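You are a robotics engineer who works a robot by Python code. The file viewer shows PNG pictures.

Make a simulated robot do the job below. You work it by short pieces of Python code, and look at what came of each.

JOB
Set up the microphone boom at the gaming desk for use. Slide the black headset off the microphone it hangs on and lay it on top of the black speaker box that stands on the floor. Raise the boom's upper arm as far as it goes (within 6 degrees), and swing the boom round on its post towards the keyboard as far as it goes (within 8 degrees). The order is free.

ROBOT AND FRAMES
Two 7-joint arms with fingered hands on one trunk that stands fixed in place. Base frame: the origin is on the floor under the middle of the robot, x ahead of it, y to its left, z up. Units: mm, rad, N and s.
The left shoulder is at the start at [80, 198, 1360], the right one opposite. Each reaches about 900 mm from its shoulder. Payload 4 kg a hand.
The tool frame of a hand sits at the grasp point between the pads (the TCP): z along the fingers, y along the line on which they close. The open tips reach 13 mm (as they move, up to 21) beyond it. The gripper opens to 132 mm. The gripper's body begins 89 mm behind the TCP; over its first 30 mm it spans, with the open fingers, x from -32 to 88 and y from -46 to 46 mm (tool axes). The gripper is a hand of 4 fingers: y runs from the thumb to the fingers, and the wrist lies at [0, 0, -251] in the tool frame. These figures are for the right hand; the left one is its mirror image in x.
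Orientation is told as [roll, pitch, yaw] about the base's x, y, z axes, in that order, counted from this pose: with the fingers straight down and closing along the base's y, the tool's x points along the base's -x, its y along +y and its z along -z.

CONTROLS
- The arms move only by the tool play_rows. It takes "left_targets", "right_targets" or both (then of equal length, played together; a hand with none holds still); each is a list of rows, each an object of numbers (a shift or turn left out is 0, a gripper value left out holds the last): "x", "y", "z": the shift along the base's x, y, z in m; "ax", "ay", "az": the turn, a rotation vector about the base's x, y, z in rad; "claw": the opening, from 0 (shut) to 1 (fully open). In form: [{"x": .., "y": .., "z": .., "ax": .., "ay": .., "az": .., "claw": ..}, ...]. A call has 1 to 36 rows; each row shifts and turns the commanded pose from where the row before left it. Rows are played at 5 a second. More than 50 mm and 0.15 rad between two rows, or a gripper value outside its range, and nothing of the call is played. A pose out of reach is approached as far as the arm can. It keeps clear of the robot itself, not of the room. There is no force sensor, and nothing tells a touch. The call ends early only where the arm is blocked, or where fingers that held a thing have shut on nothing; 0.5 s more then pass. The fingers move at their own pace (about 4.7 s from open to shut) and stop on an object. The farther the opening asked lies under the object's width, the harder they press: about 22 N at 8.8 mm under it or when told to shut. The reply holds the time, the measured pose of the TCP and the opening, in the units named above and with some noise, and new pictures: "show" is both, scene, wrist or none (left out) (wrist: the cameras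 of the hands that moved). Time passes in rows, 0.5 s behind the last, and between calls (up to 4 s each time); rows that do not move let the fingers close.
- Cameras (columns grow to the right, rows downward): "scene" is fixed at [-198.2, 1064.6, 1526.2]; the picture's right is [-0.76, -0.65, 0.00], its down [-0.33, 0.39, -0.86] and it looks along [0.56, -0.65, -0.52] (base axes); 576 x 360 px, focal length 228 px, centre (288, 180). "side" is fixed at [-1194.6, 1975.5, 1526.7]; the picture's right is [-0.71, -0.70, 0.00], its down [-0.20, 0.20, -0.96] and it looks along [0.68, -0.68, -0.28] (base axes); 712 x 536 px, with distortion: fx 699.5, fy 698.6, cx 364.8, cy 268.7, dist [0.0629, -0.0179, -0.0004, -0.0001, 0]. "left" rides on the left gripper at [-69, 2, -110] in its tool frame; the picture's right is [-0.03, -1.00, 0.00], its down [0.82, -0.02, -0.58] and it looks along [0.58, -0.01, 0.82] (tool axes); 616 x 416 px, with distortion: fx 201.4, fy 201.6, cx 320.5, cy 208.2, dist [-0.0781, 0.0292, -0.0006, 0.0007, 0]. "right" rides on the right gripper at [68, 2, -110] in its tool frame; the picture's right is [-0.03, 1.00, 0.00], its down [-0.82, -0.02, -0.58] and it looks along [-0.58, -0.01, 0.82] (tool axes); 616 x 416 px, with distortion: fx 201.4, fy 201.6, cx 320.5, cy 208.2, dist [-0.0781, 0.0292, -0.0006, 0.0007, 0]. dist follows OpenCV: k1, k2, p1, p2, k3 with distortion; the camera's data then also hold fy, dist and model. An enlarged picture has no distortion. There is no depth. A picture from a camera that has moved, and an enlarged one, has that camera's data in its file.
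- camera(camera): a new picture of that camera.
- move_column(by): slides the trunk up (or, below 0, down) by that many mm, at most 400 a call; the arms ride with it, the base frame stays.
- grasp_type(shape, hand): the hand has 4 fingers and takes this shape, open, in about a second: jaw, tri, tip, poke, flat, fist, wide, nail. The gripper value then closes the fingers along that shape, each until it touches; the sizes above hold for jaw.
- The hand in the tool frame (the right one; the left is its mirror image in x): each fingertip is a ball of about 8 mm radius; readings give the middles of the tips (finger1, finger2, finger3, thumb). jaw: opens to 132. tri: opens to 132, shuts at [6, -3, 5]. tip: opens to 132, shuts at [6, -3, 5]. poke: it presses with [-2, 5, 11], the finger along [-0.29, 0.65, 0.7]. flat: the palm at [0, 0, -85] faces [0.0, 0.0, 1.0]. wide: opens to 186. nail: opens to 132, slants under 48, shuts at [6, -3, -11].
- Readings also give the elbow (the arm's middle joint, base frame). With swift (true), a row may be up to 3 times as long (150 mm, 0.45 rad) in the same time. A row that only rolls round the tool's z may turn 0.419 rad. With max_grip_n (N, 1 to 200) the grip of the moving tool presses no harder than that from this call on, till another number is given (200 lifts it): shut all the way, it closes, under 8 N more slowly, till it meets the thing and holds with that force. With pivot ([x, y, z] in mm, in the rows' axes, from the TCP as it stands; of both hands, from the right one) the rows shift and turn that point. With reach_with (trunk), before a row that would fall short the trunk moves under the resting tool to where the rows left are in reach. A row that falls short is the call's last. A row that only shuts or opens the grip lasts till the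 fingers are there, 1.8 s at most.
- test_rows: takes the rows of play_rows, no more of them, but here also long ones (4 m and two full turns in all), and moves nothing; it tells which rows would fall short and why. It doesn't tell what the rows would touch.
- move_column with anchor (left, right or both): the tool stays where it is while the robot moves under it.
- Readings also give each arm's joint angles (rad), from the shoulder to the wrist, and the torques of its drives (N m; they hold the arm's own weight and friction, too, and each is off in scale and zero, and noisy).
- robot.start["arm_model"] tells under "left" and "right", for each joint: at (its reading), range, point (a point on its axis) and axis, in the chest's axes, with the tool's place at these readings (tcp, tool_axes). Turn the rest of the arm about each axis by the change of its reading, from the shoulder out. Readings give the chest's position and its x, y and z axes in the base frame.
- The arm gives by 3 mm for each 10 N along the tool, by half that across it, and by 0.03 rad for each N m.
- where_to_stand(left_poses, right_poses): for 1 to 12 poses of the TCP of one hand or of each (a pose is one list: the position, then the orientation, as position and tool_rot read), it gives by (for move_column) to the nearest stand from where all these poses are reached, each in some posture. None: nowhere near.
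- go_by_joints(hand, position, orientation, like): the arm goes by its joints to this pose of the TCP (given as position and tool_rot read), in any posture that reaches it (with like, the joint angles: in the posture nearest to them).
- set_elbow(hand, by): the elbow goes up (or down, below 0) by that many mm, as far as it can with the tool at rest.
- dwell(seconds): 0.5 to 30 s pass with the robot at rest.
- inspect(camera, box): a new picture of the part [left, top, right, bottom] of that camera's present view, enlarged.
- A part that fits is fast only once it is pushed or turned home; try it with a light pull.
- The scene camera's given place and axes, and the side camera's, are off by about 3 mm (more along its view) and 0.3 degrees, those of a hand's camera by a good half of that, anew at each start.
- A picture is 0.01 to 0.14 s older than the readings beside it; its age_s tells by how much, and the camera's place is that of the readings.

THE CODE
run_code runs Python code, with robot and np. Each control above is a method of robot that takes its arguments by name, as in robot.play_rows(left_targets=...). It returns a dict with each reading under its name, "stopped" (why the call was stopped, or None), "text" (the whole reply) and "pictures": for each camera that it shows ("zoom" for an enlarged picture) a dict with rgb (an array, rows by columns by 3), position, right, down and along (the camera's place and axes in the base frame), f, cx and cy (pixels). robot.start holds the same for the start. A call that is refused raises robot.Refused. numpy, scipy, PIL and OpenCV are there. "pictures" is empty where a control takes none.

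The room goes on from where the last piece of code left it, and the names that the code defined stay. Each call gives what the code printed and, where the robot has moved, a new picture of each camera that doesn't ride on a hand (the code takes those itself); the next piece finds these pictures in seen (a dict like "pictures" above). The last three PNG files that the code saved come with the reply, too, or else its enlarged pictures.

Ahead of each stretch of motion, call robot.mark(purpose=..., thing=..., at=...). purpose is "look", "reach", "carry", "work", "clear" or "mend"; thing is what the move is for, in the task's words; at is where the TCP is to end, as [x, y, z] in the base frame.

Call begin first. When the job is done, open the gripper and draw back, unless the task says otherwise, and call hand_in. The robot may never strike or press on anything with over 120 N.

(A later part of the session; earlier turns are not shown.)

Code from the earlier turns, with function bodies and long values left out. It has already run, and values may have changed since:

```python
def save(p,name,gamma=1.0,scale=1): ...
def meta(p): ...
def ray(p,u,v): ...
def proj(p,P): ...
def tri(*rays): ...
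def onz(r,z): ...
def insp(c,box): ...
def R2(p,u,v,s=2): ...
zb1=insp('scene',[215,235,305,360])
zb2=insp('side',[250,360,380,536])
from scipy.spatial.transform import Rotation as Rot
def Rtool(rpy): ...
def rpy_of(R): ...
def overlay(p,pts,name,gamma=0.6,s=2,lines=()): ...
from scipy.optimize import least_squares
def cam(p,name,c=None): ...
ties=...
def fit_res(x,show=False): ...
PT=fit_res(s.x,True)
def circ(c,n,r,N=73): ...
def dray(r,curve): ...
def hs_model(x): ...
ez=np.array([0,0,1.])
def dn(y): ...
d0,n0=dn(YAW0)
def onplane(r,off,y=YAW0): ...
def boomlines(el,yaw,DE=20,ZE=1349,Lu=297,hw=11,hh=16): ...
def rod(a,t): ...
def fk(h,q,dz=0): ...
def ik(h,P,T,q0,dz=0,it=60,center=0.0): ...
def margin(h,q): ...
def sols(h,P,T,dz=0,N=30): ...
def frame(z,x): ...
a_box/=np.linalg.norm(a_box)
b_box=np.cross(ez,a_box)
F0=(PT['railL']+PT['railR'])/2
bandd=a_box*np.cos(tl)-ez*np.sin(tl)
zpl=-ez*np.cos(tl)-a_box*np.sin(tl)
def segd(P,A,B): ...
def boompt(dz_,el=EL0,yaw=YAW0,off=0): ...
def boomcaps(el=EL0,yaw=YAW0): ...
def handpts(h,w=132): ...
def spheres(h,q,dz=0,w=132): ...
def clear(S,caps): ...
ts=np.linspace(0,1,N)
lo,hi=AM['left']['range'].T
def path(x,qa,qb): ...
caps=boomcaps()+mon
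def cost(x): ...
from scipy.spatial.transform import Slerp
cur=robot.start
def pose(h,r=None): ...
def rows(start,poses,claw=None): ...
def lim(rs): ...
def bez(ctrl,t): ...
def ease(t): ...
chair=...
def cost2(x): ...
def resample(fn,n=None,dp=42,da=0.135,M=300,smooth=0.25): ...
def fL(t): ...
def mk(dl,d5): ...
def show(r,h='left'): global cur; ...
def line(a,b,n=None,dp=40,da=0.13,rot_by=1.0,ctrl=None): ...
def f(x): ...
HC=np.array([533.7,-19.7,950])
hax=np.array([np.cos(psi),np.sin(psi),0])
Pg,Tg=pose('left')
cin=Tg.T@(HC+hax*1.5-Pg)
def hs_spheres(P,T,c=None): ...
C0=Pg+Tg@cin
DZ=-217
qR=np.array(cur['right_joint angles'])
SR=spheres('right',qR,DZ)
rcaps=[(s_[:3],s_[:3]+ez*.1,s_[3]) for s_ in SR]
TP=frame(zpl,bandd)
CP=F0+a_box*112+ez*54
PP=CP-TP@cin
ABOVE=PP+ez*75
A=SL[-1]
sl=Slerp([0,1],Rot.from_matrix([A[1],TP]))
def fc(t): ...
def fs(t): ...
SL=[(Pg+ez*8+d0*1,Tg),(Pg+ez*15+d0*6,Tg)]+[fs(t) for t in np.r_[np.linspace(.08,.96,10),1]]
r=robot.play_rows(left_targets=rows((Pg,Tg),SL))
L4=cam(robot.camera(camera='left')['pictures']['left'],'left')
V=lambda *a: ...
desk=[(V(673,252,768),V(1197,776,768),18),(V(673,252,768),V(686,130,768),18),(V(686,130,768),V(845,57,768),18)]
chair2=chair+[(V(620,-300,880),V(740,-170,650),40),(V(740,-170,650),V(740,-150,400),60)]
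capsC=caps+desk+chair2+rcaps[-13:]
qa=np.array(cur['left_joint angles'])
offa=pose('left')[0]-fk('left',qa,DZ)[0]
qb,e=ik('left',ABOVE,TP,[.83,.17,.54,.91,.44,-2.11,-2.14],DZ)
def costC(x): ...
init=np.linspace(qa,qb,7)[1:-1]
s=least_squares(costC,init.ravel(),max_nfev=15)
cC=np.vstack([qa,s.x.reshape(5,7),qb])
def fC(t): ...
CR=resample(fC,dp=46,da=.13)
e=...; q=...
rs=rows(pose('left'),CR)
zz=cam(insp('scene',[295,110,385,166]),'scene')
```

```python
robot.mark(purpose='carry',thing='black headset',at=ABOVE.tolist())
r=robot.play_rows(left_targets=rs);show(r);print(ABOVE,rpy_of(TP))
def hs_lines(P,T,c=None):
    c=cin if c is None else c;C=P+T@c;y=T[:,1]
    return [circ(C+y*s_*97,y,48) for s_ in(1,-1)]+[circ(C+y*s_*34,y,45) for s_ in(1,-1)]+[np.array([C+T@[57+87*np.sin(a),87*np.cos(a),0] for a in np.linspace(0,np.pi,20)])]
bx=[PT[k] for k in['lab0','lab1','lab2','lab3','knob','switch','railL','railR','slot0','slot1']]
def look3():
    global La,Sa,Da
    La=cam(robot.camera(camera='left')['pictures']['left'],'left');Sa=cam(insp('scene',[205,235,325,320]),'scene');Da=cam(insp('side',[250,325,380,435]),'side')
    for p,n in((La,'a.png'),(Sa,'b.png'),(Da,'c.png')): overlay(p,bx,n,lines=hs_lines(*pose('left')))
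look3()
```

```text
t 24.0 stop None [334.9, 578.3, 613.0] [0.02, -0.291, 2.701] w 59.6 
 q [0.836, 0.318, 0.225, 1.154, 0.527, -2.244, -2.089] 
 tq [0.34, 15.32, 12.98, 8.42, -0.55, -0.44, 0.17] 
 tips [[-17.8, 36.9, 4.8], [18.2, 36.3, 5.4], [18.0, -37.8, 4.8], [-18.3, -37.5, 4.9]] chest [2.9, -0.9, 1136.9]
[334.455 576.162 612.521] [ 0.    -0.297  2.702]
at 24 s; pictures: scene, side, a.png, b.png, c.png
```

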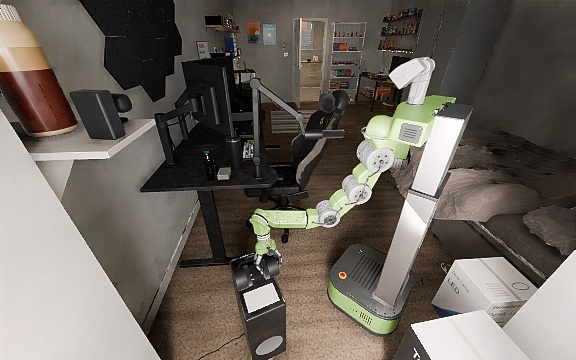

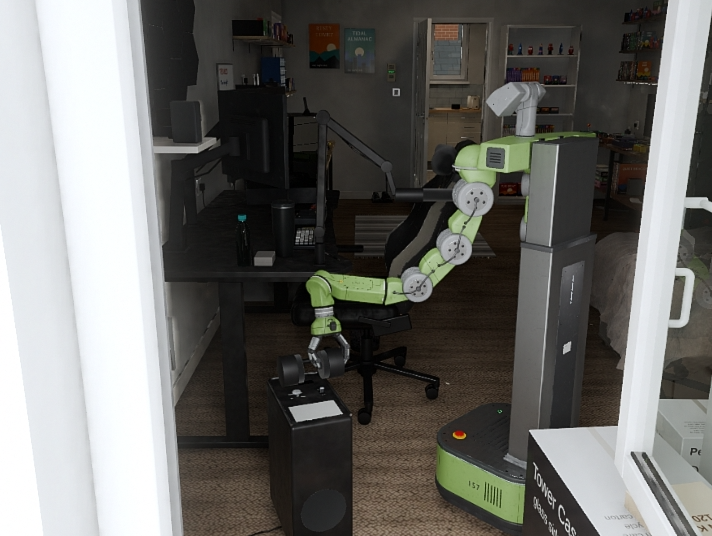

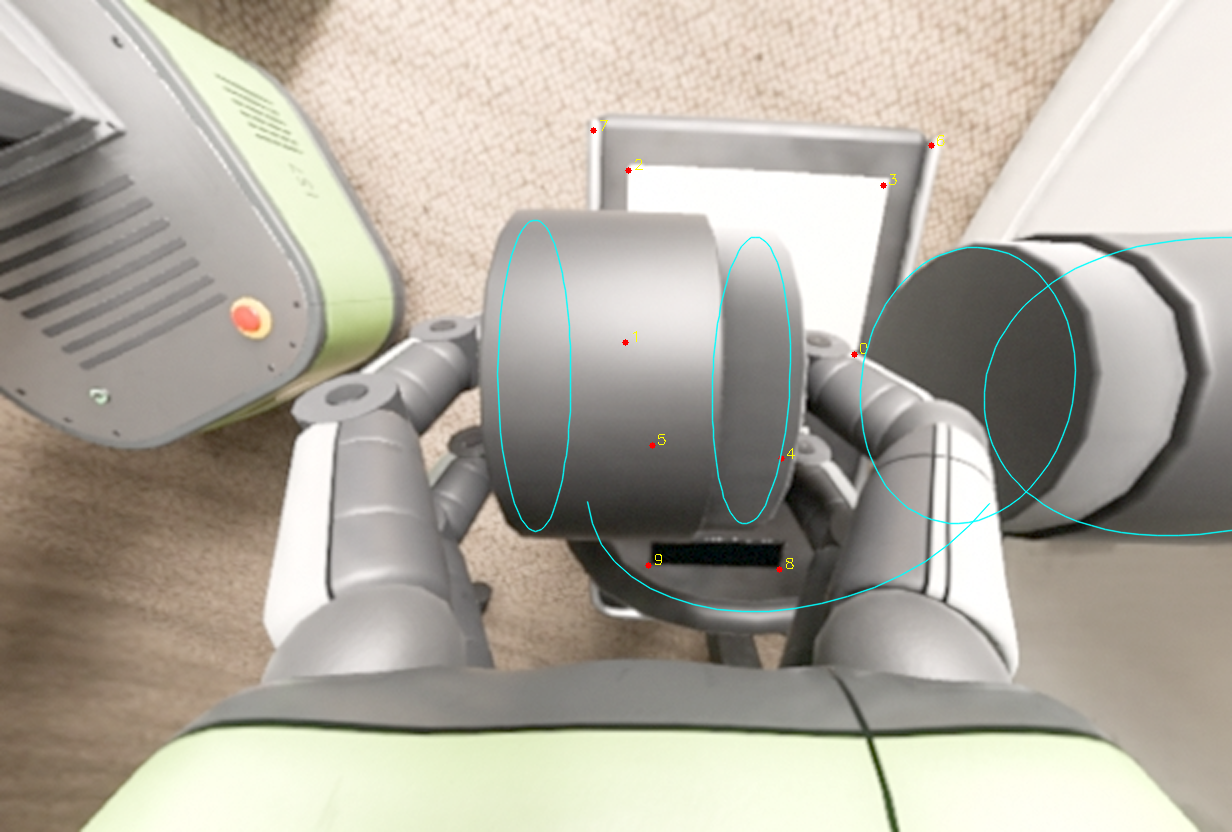

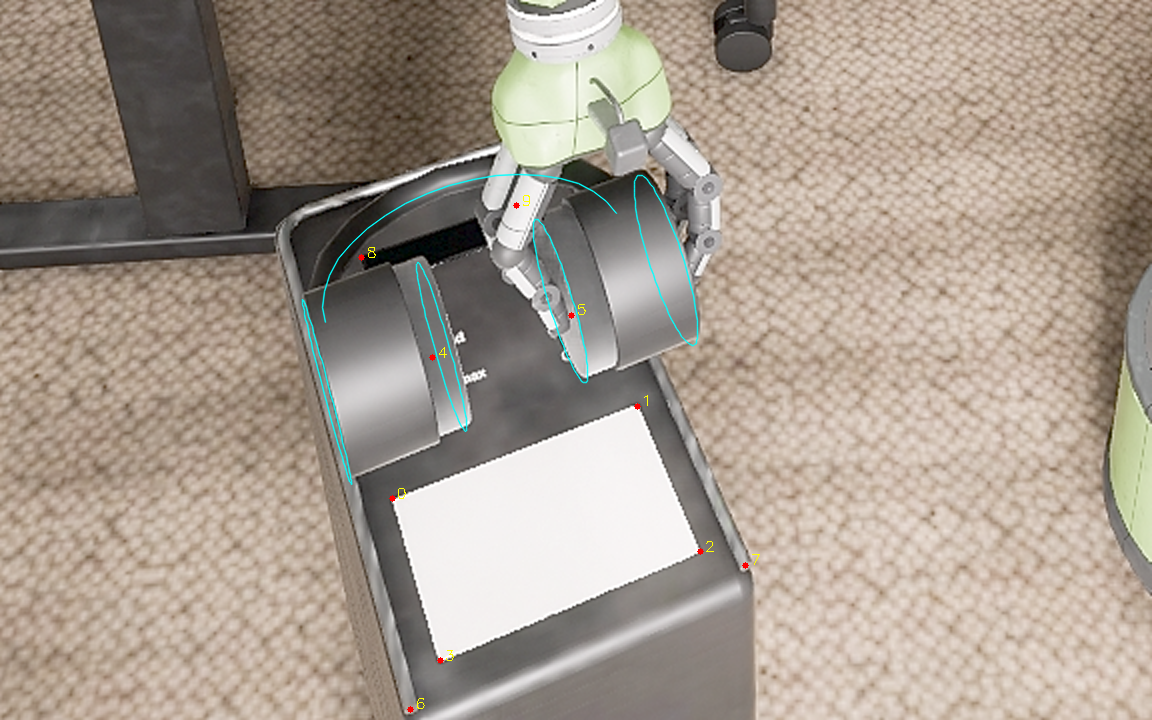

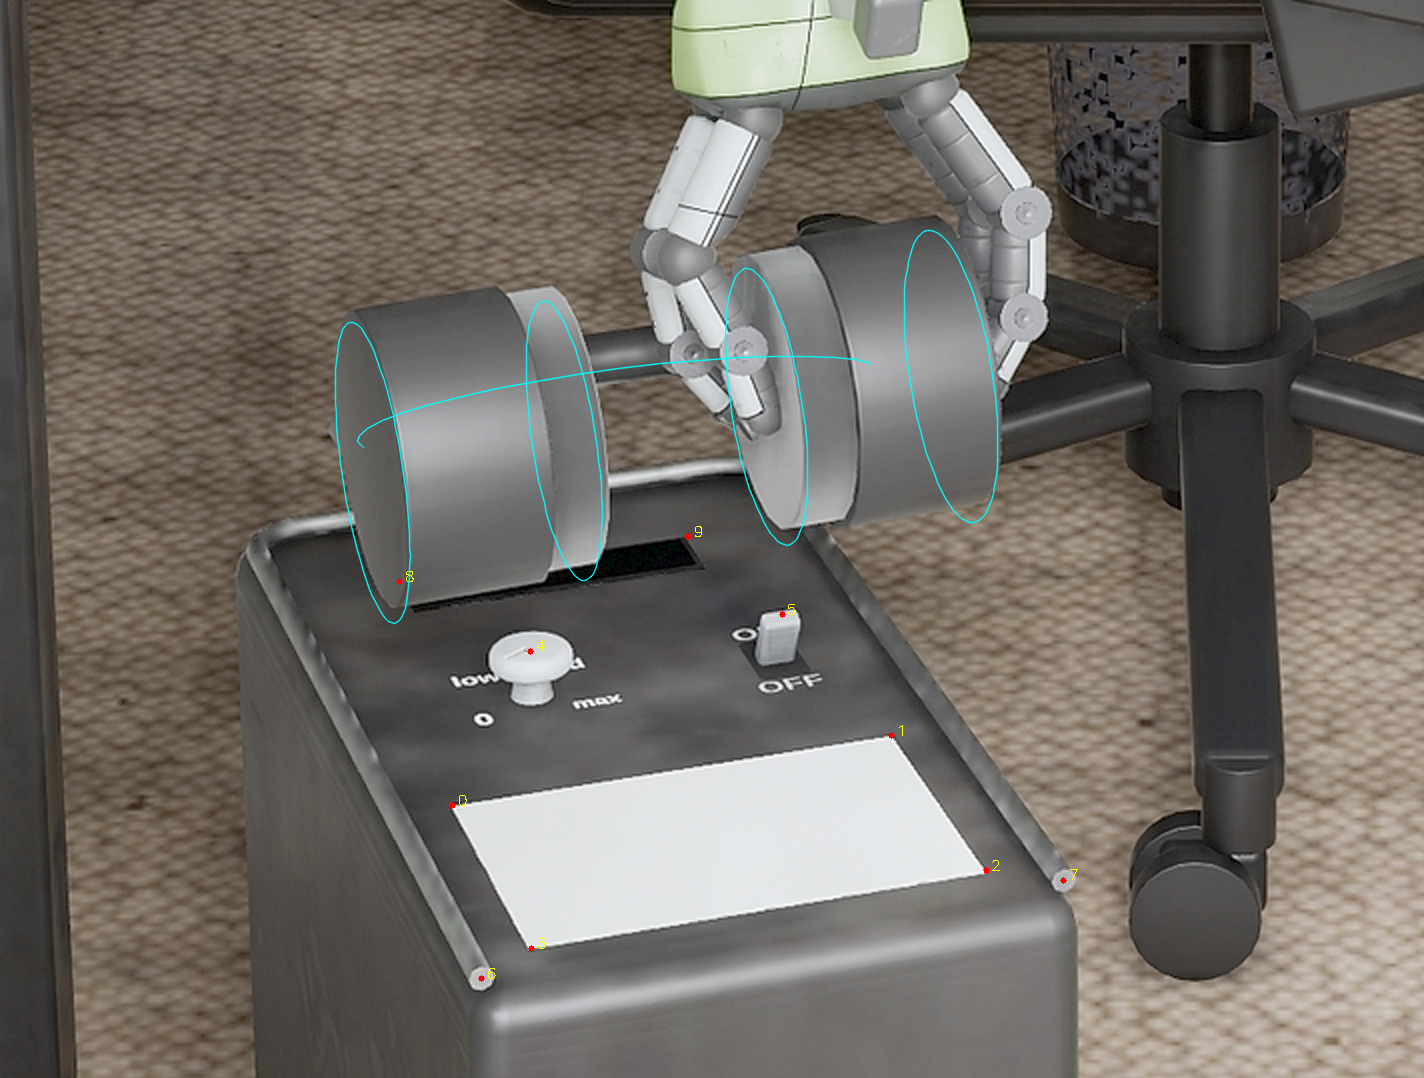

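```python
E3={1:[(Da,[(355,310),(338,360),(340,460),(365,560),(398,606),(411,560),(405,450),(385,355)]),(Sa,[(304,296),(352,478)])],
3:[(Da,[(553,286),(585,345),(605,440),(609,510),(598,562)]),(La,[(870,370),(890,300),(940,250),(990,240),(1050,270),(1090,325),(1101,375),(1080,460),(1030,515)]),(Sa,[(422,258),(455,335),(471,420)])],
2:[(Da,[(745,256),(730,290),(740,440),(765,505),(790,528),(807,490),(802,380),(780,295)]),(La,[(775,230),(797,290),(805,370),(798,460),(778,515)]),(Sa,[(586,378)])],
0:[(Da,[(935,215),(970,260),(995,350),(1000,440),(985,505)]),(La,[(515,210),(490,255),(479,340),(483,460),(503,515)]),(Sa,[(640,171),(697,338)])],
4:[(Sa,[(322,275),(355,227),(420,188),(480,171),(580,175)]),(Da,[(625,353)]),(La,[(590,555),(640,594),(700,613),(770,617)])]}
ER3={k:[R2(p,*uv) for p,l in v for uv in l] for k,v in E3.items()}
Pn,Tn=pose('left')
def hs2(C,T,x):
    y=T[:,1];wo,wi,ro,ri,hb=x
    return [circ(C+y*s_*wo,y,ro) for s_ in(1,-1)]+[circ(C+y*s_*wi,y,ri) for s_ in(1,-1)]+[np.array([C+T@[hb+87*np.sin(a),87*np.cos(a),0] for a in np.linspace(0,np.pi,30)])]
def f(x):
    m=hs2(Pn+Tn@x[:3],Tn@Rot.from_rotvec(x[3:6]).as_matrix(),x[6:]);return [dray(r,m[k]) for k in ER3 for r in ER3[k]]
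s=least_squares(f,[*cin,0,0,0,97,34,48,45,57],x_scale=[1]*3+[.01]*3+[1]*5);print(s.x.round(3),np.std(s.fun),np.abs(s.fun).max());XH=s.x
BX=np.stack([a_box,b_box,ez],1)
Cn=Pn+Tn@XH[:3];THn=Tn@Rot.from_rotvec(XH[3:6]).as_matrix();print((Cn-F0)@BX,'\n',BX.T@THn)
Zb1,Zb2=cam(zb1,'scene'),cam(zb2,'side')
for k,uv in(('lab2',(629,165)),('lab3',(888,178)),('slot1',(651,564)),('slot0',(782,568))):
    P,e=tri(R2(La,*uv),*[R2(cam(p,n),*w) for p,n,w in ties[k]]);print(k,(P-F0)@BX,e)
for p,n in((La,'a.png'),(Da,'c.png')): overlay(p,bx,n,lines=hs2(Cn,THn,XH[6:]))
K0=cam(insp('side',[280,375,335,405]),'side');save(K0,'b.png',0.7,2)
```

```text
[ -5.966 -64.377  -1.96   -0.001  -0.017  -0.001  97.489  32.803  47.722  44.882  65.034] 0.8170964734881297 2.8838419380740787
[109.198   1.17  134.556] 
 [[ 0.953  0.006 -0.303]
 [-0.    -1.    -0.021]
 [-0.303  0.02  -0.953]]
lab2 [ 16.886 -74.786   1.8  ] [0.4, 0.7, 0.5]
lab3 [17.827 74.424  1.7  ] [0.6, 1.1, 1.0]
slot1 [288.01  -54.371   1.2  ] [1.5, 1.5, 0.7, 0.4]
slot0 [289.313  49.694   1.   ] [0.6, 0.8, 0.6]
at 24 s; pictures: a.png, c.png, b.png
```

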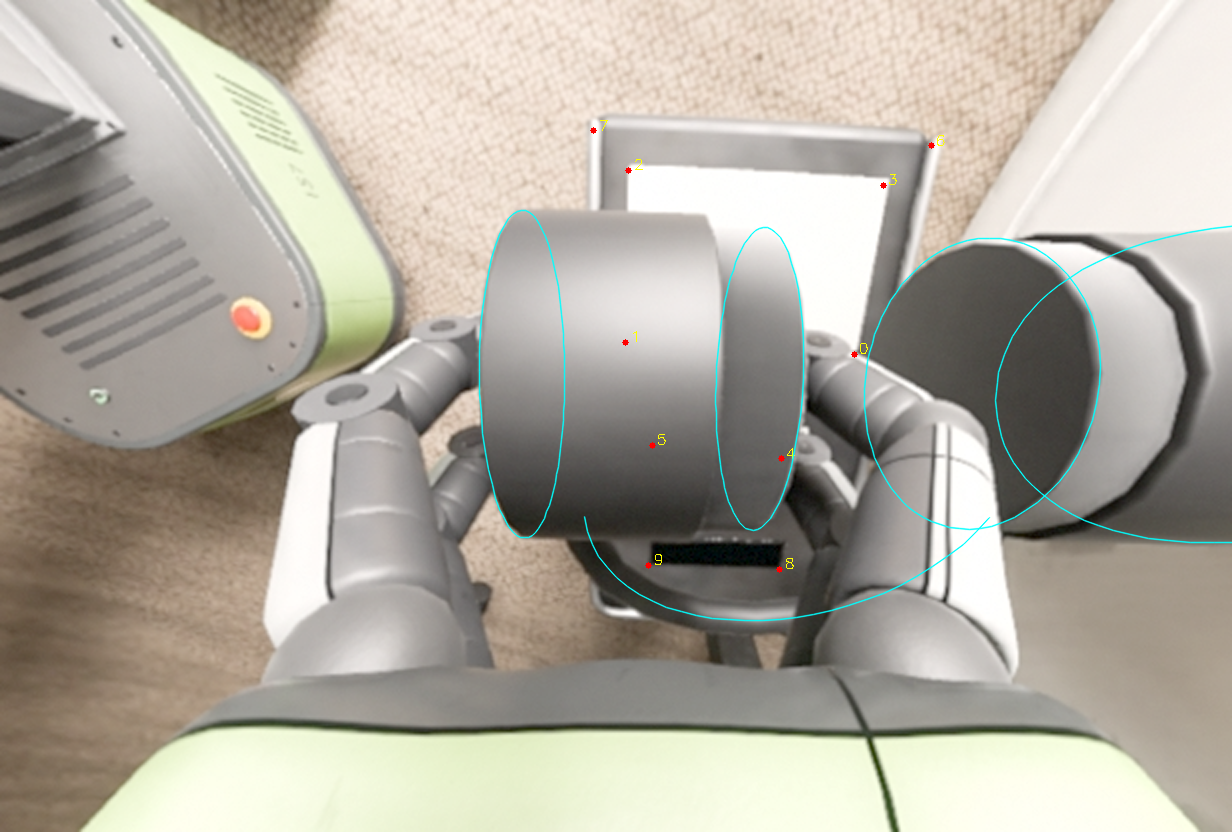

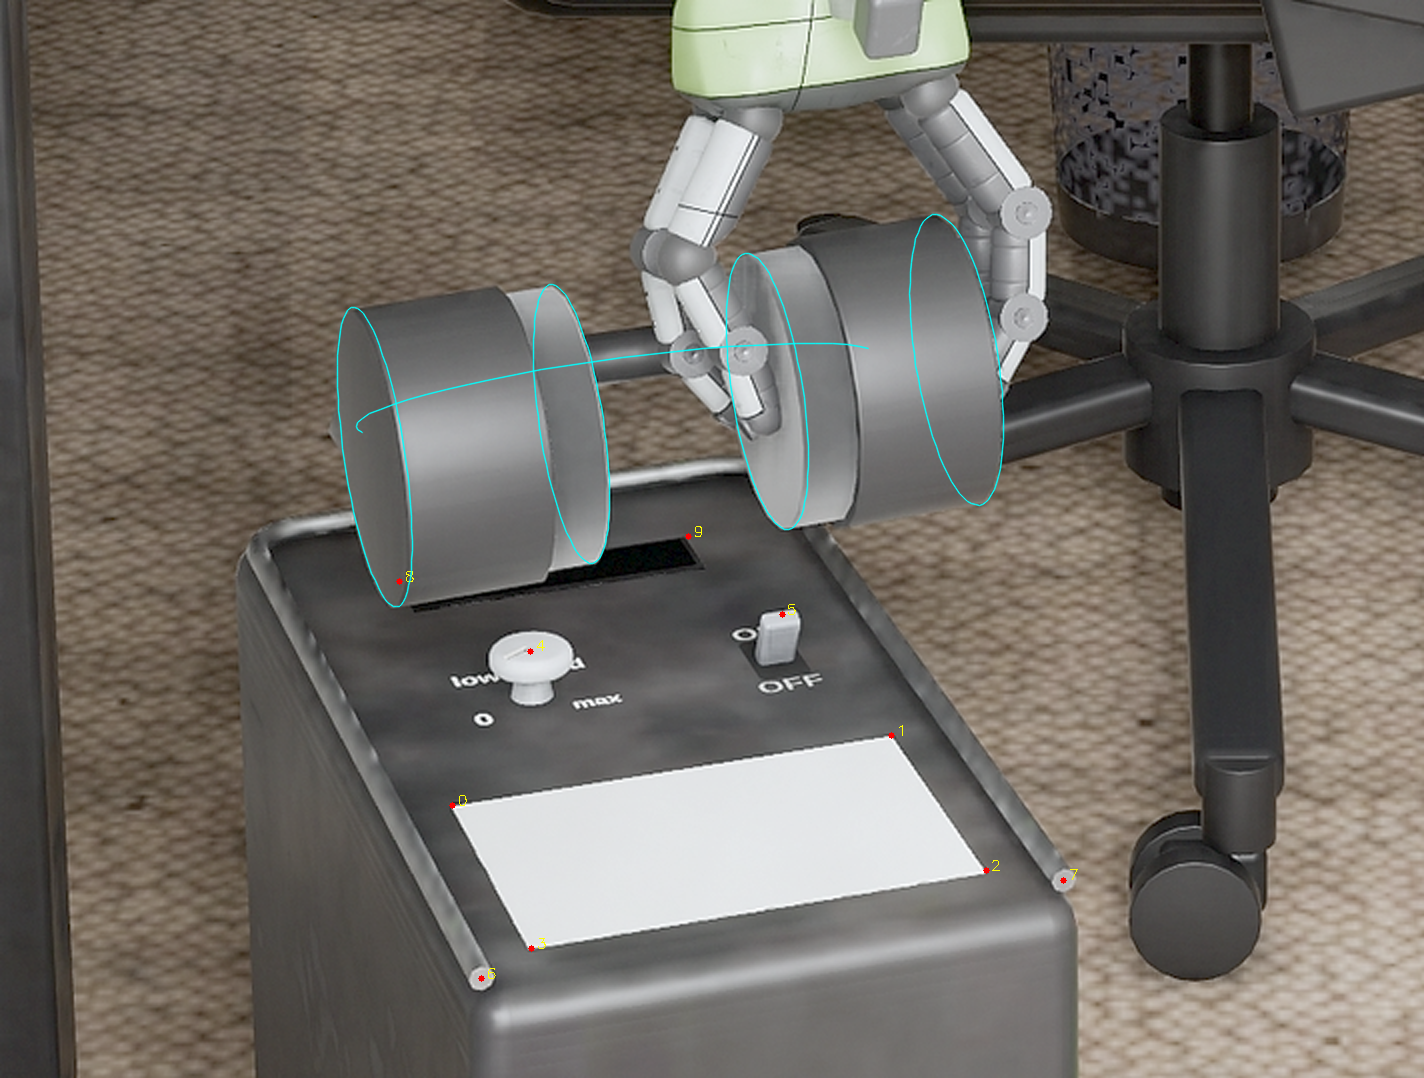

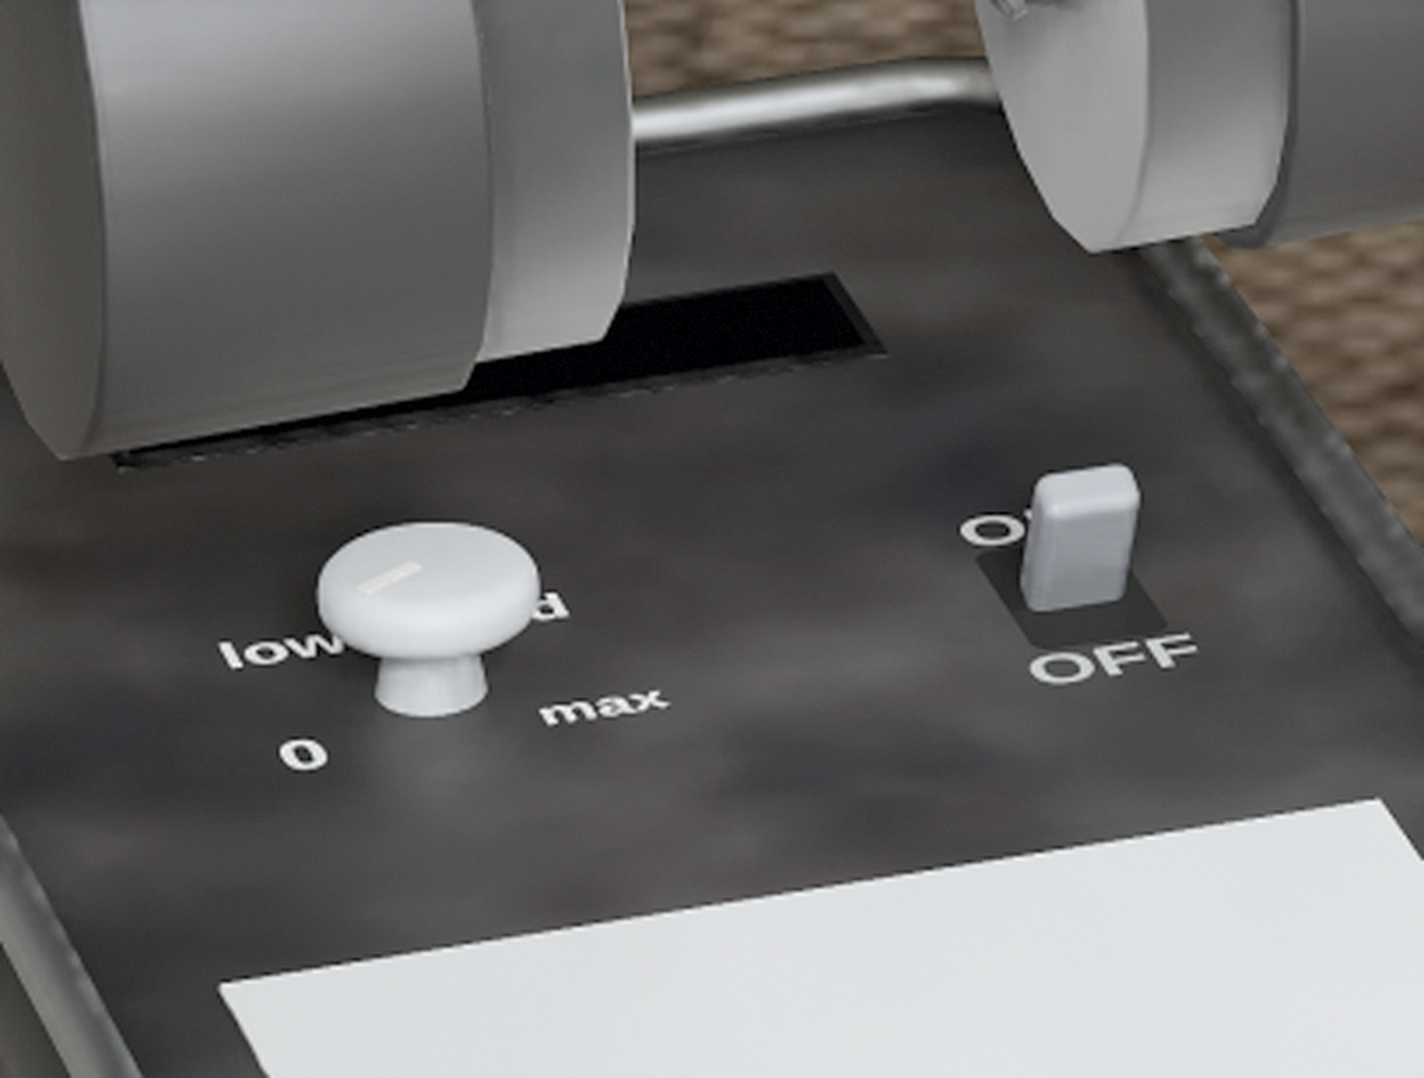

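```python
tl=np.radians(16.2);THt=frame(-ez*np.cos(tl)-a_box*np.sin(tl),a_box*np.cos(tl)-ez*np.sin(tl))
Tt=THt@Rot.from_rotvec(XH[3:6]).as_matrix().T;Pt=F0+BX@[108,0.3,53.5]-Tt@XH[:3]
sl=Slerp([0,1],Rot.from_matrix([Tn,Tt]))
DN=[]
for t in[.15,.4,.62,.78,.89,.96,1]:
    u=min(1,t*2);P=Pn+(Pt-Pn)*[u,u,t];DN.append((P,sl(u).as_matrix()))
robot.mark(purpose='carry',thing='black headset',at=Pt.tolist())
r=robot.play_rows(left_targets=rows((Pn,Tn),DN));show(r);print(Pt,rpy_of(Tt))
def look3():
    global La,Sa,Da
    La=cam(robot.camera(camera='left')['pictures']['left'],'left');Sa=cam(insp('scene',[215,250,311,315]),'scene');Da=cam(insp('side',[262,350,368,430]),'side')
    P,T=pose('left')
    for p,n in((La,'a.png'),(Sa,'b.png'),(Da,'c.png')): overlay(p,[],n,lines=hs2(P+T@XH[:3],T@Rot.from_rotvec(XH[3:6]).as_matrix(),XH[6:]))
look3()
```

```text
t 25.8 stop None [332.7, 579.3, 532.5] [-0.012, -0.273, 2.7] w 59.6 
 q [0.841, 0.389, 0.066, 0.995, 0.316, -1.838, -2.253] 
 tq [0.93, 13.71, 10.54, 5.75, -0.16, 0.01, 0.23] 
 tips [[-17.8, 36.9, 4.8], [18.2, 36.3, 5.4], [18.0, -37.8, 4.8], [-18.3, -37.5, 4.9]] chest [1.4, -1.2, 1138.5]
[333.191 578.174 530.783] [-0.001 -0.266  2.701]
at 26 s; pictures: scene, side, a.png, b.png, c.png
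```

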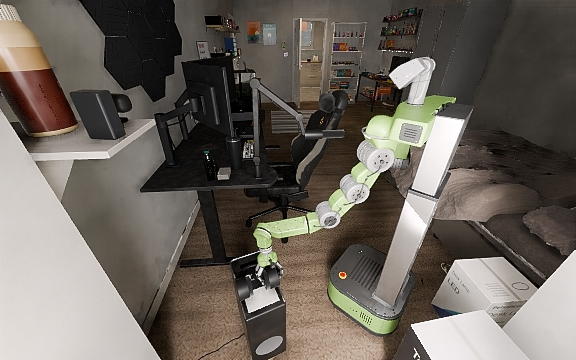

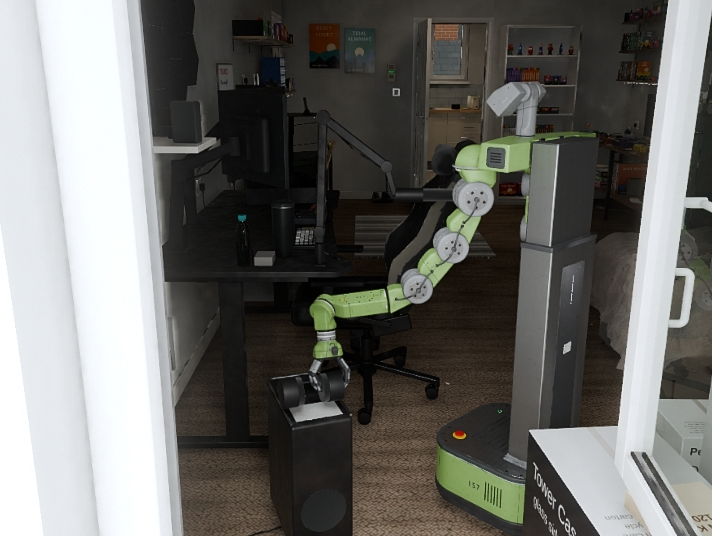

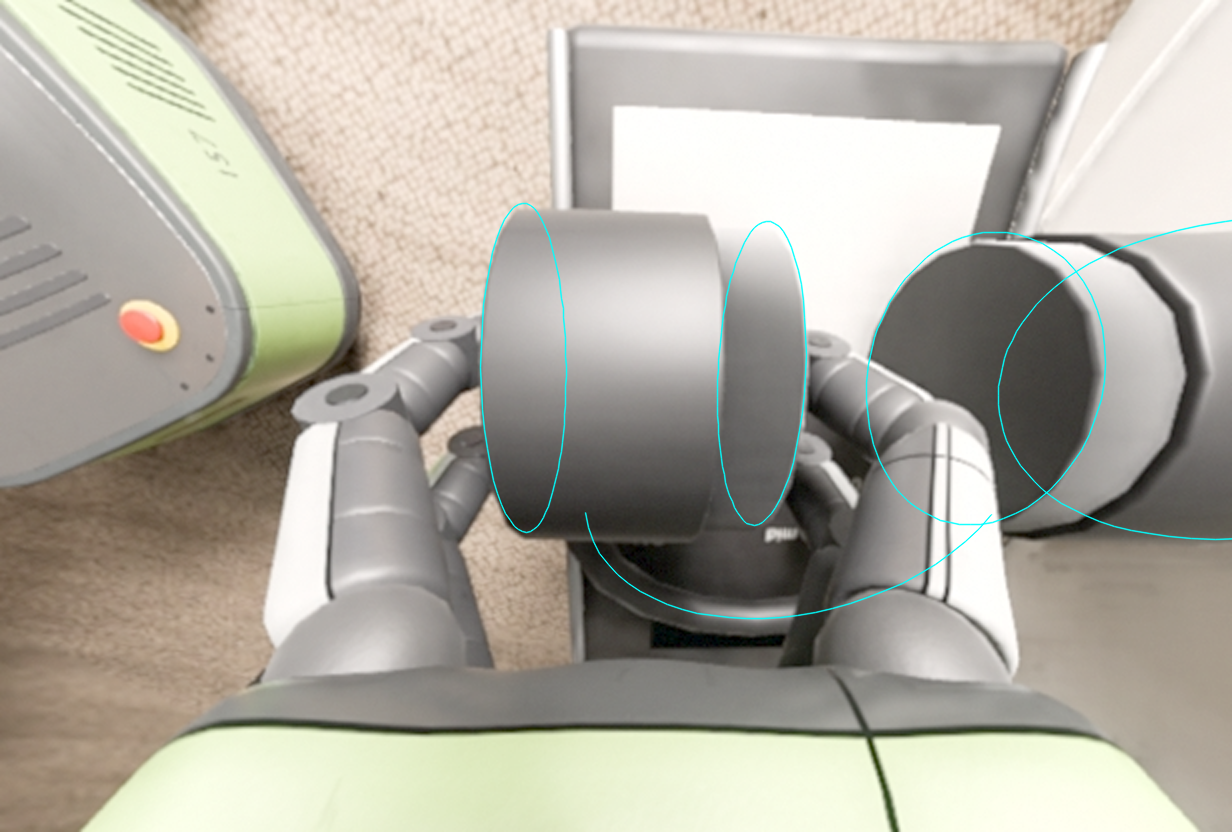

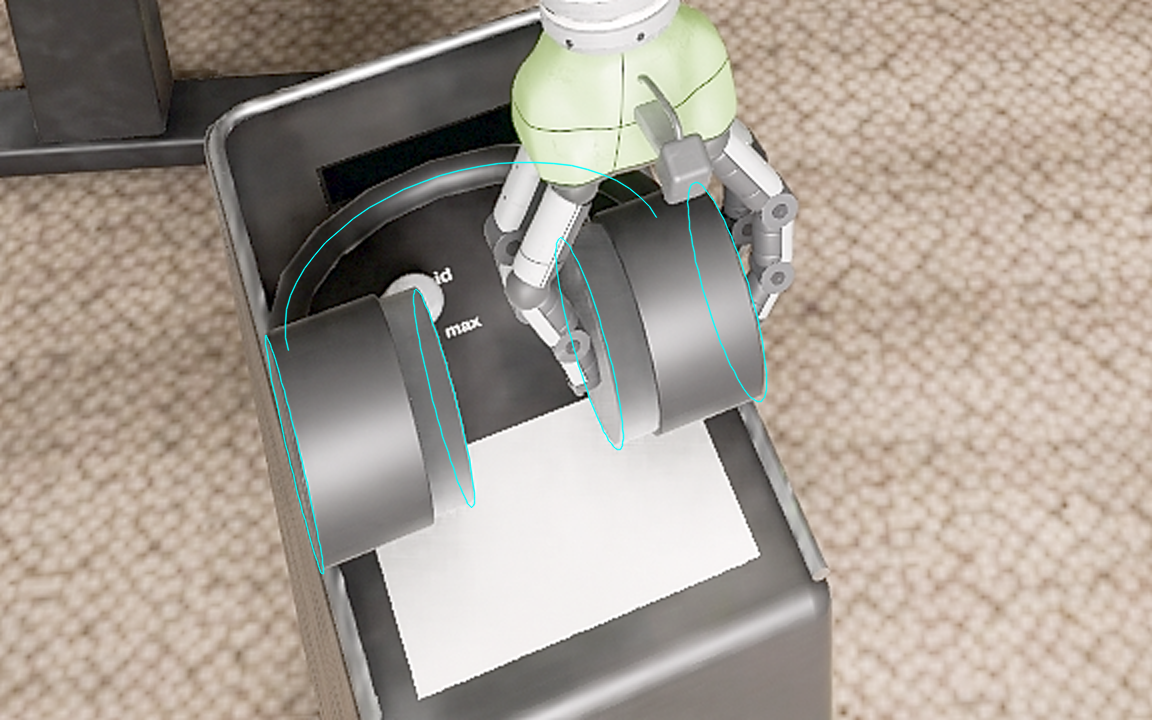

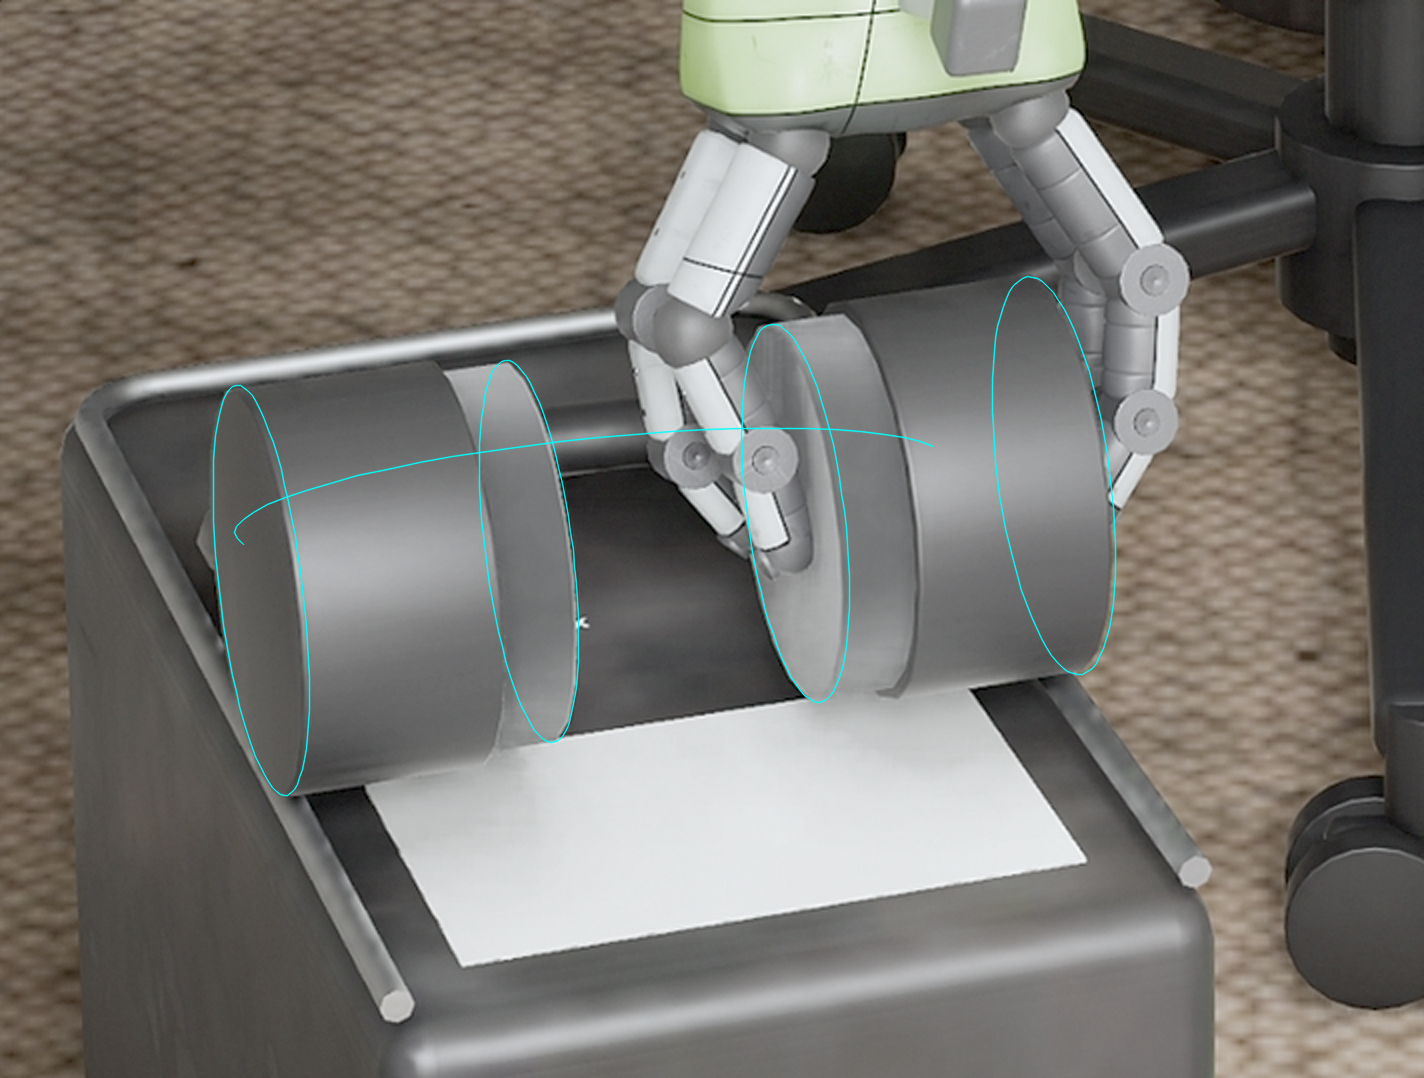

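```python
P,T=pose('left');UP=[(P+ez*h_,T) for h_ in(10,32,60,85,100)]
robot.mark(purpose='clear',thing='black headset',at=UP[-1][0].tolist())
r=robot.play_rows(left_targets=[{'claw':86/132}]+rows((P,T),UP));show(r)
def look3(sb,db):
    global La,Sa,Da
    La=cam(robot.camera(camera='left')['pictures']['left'],'left');Sa=cam(insp('scene',sb),'scene');Da=cam(insp('side',db),'side')
look3([215,250,311,315],[262,350,368,430])
for p,n in((La,'a.png'),(Sa,'b.png'),(Da,'c.png')): overlay(p,[],n)
```

```text
t 29.3 stop None [332.7, 577.8, 630.9] [-0.019, -0.272, 2.702] w 82.4 
 q [0.841, 0.25, 0.3, 1.215, 0.56, -2.286, -2.082] 
 tq [1.01, 13.52, 10.86, 6.48, -0.4, -0.4, 0.01] 
 tips [[-18.2, 51.2, 5.0], [17.5, 50.9, 5.5], [17.4, -51.1, 4.6], [-18.5, -50.5, 4.8]] chest [1.6, -0.9, 1138.4]
at 29 s; pictures: scene, side, a.png, b.png, c.png
```

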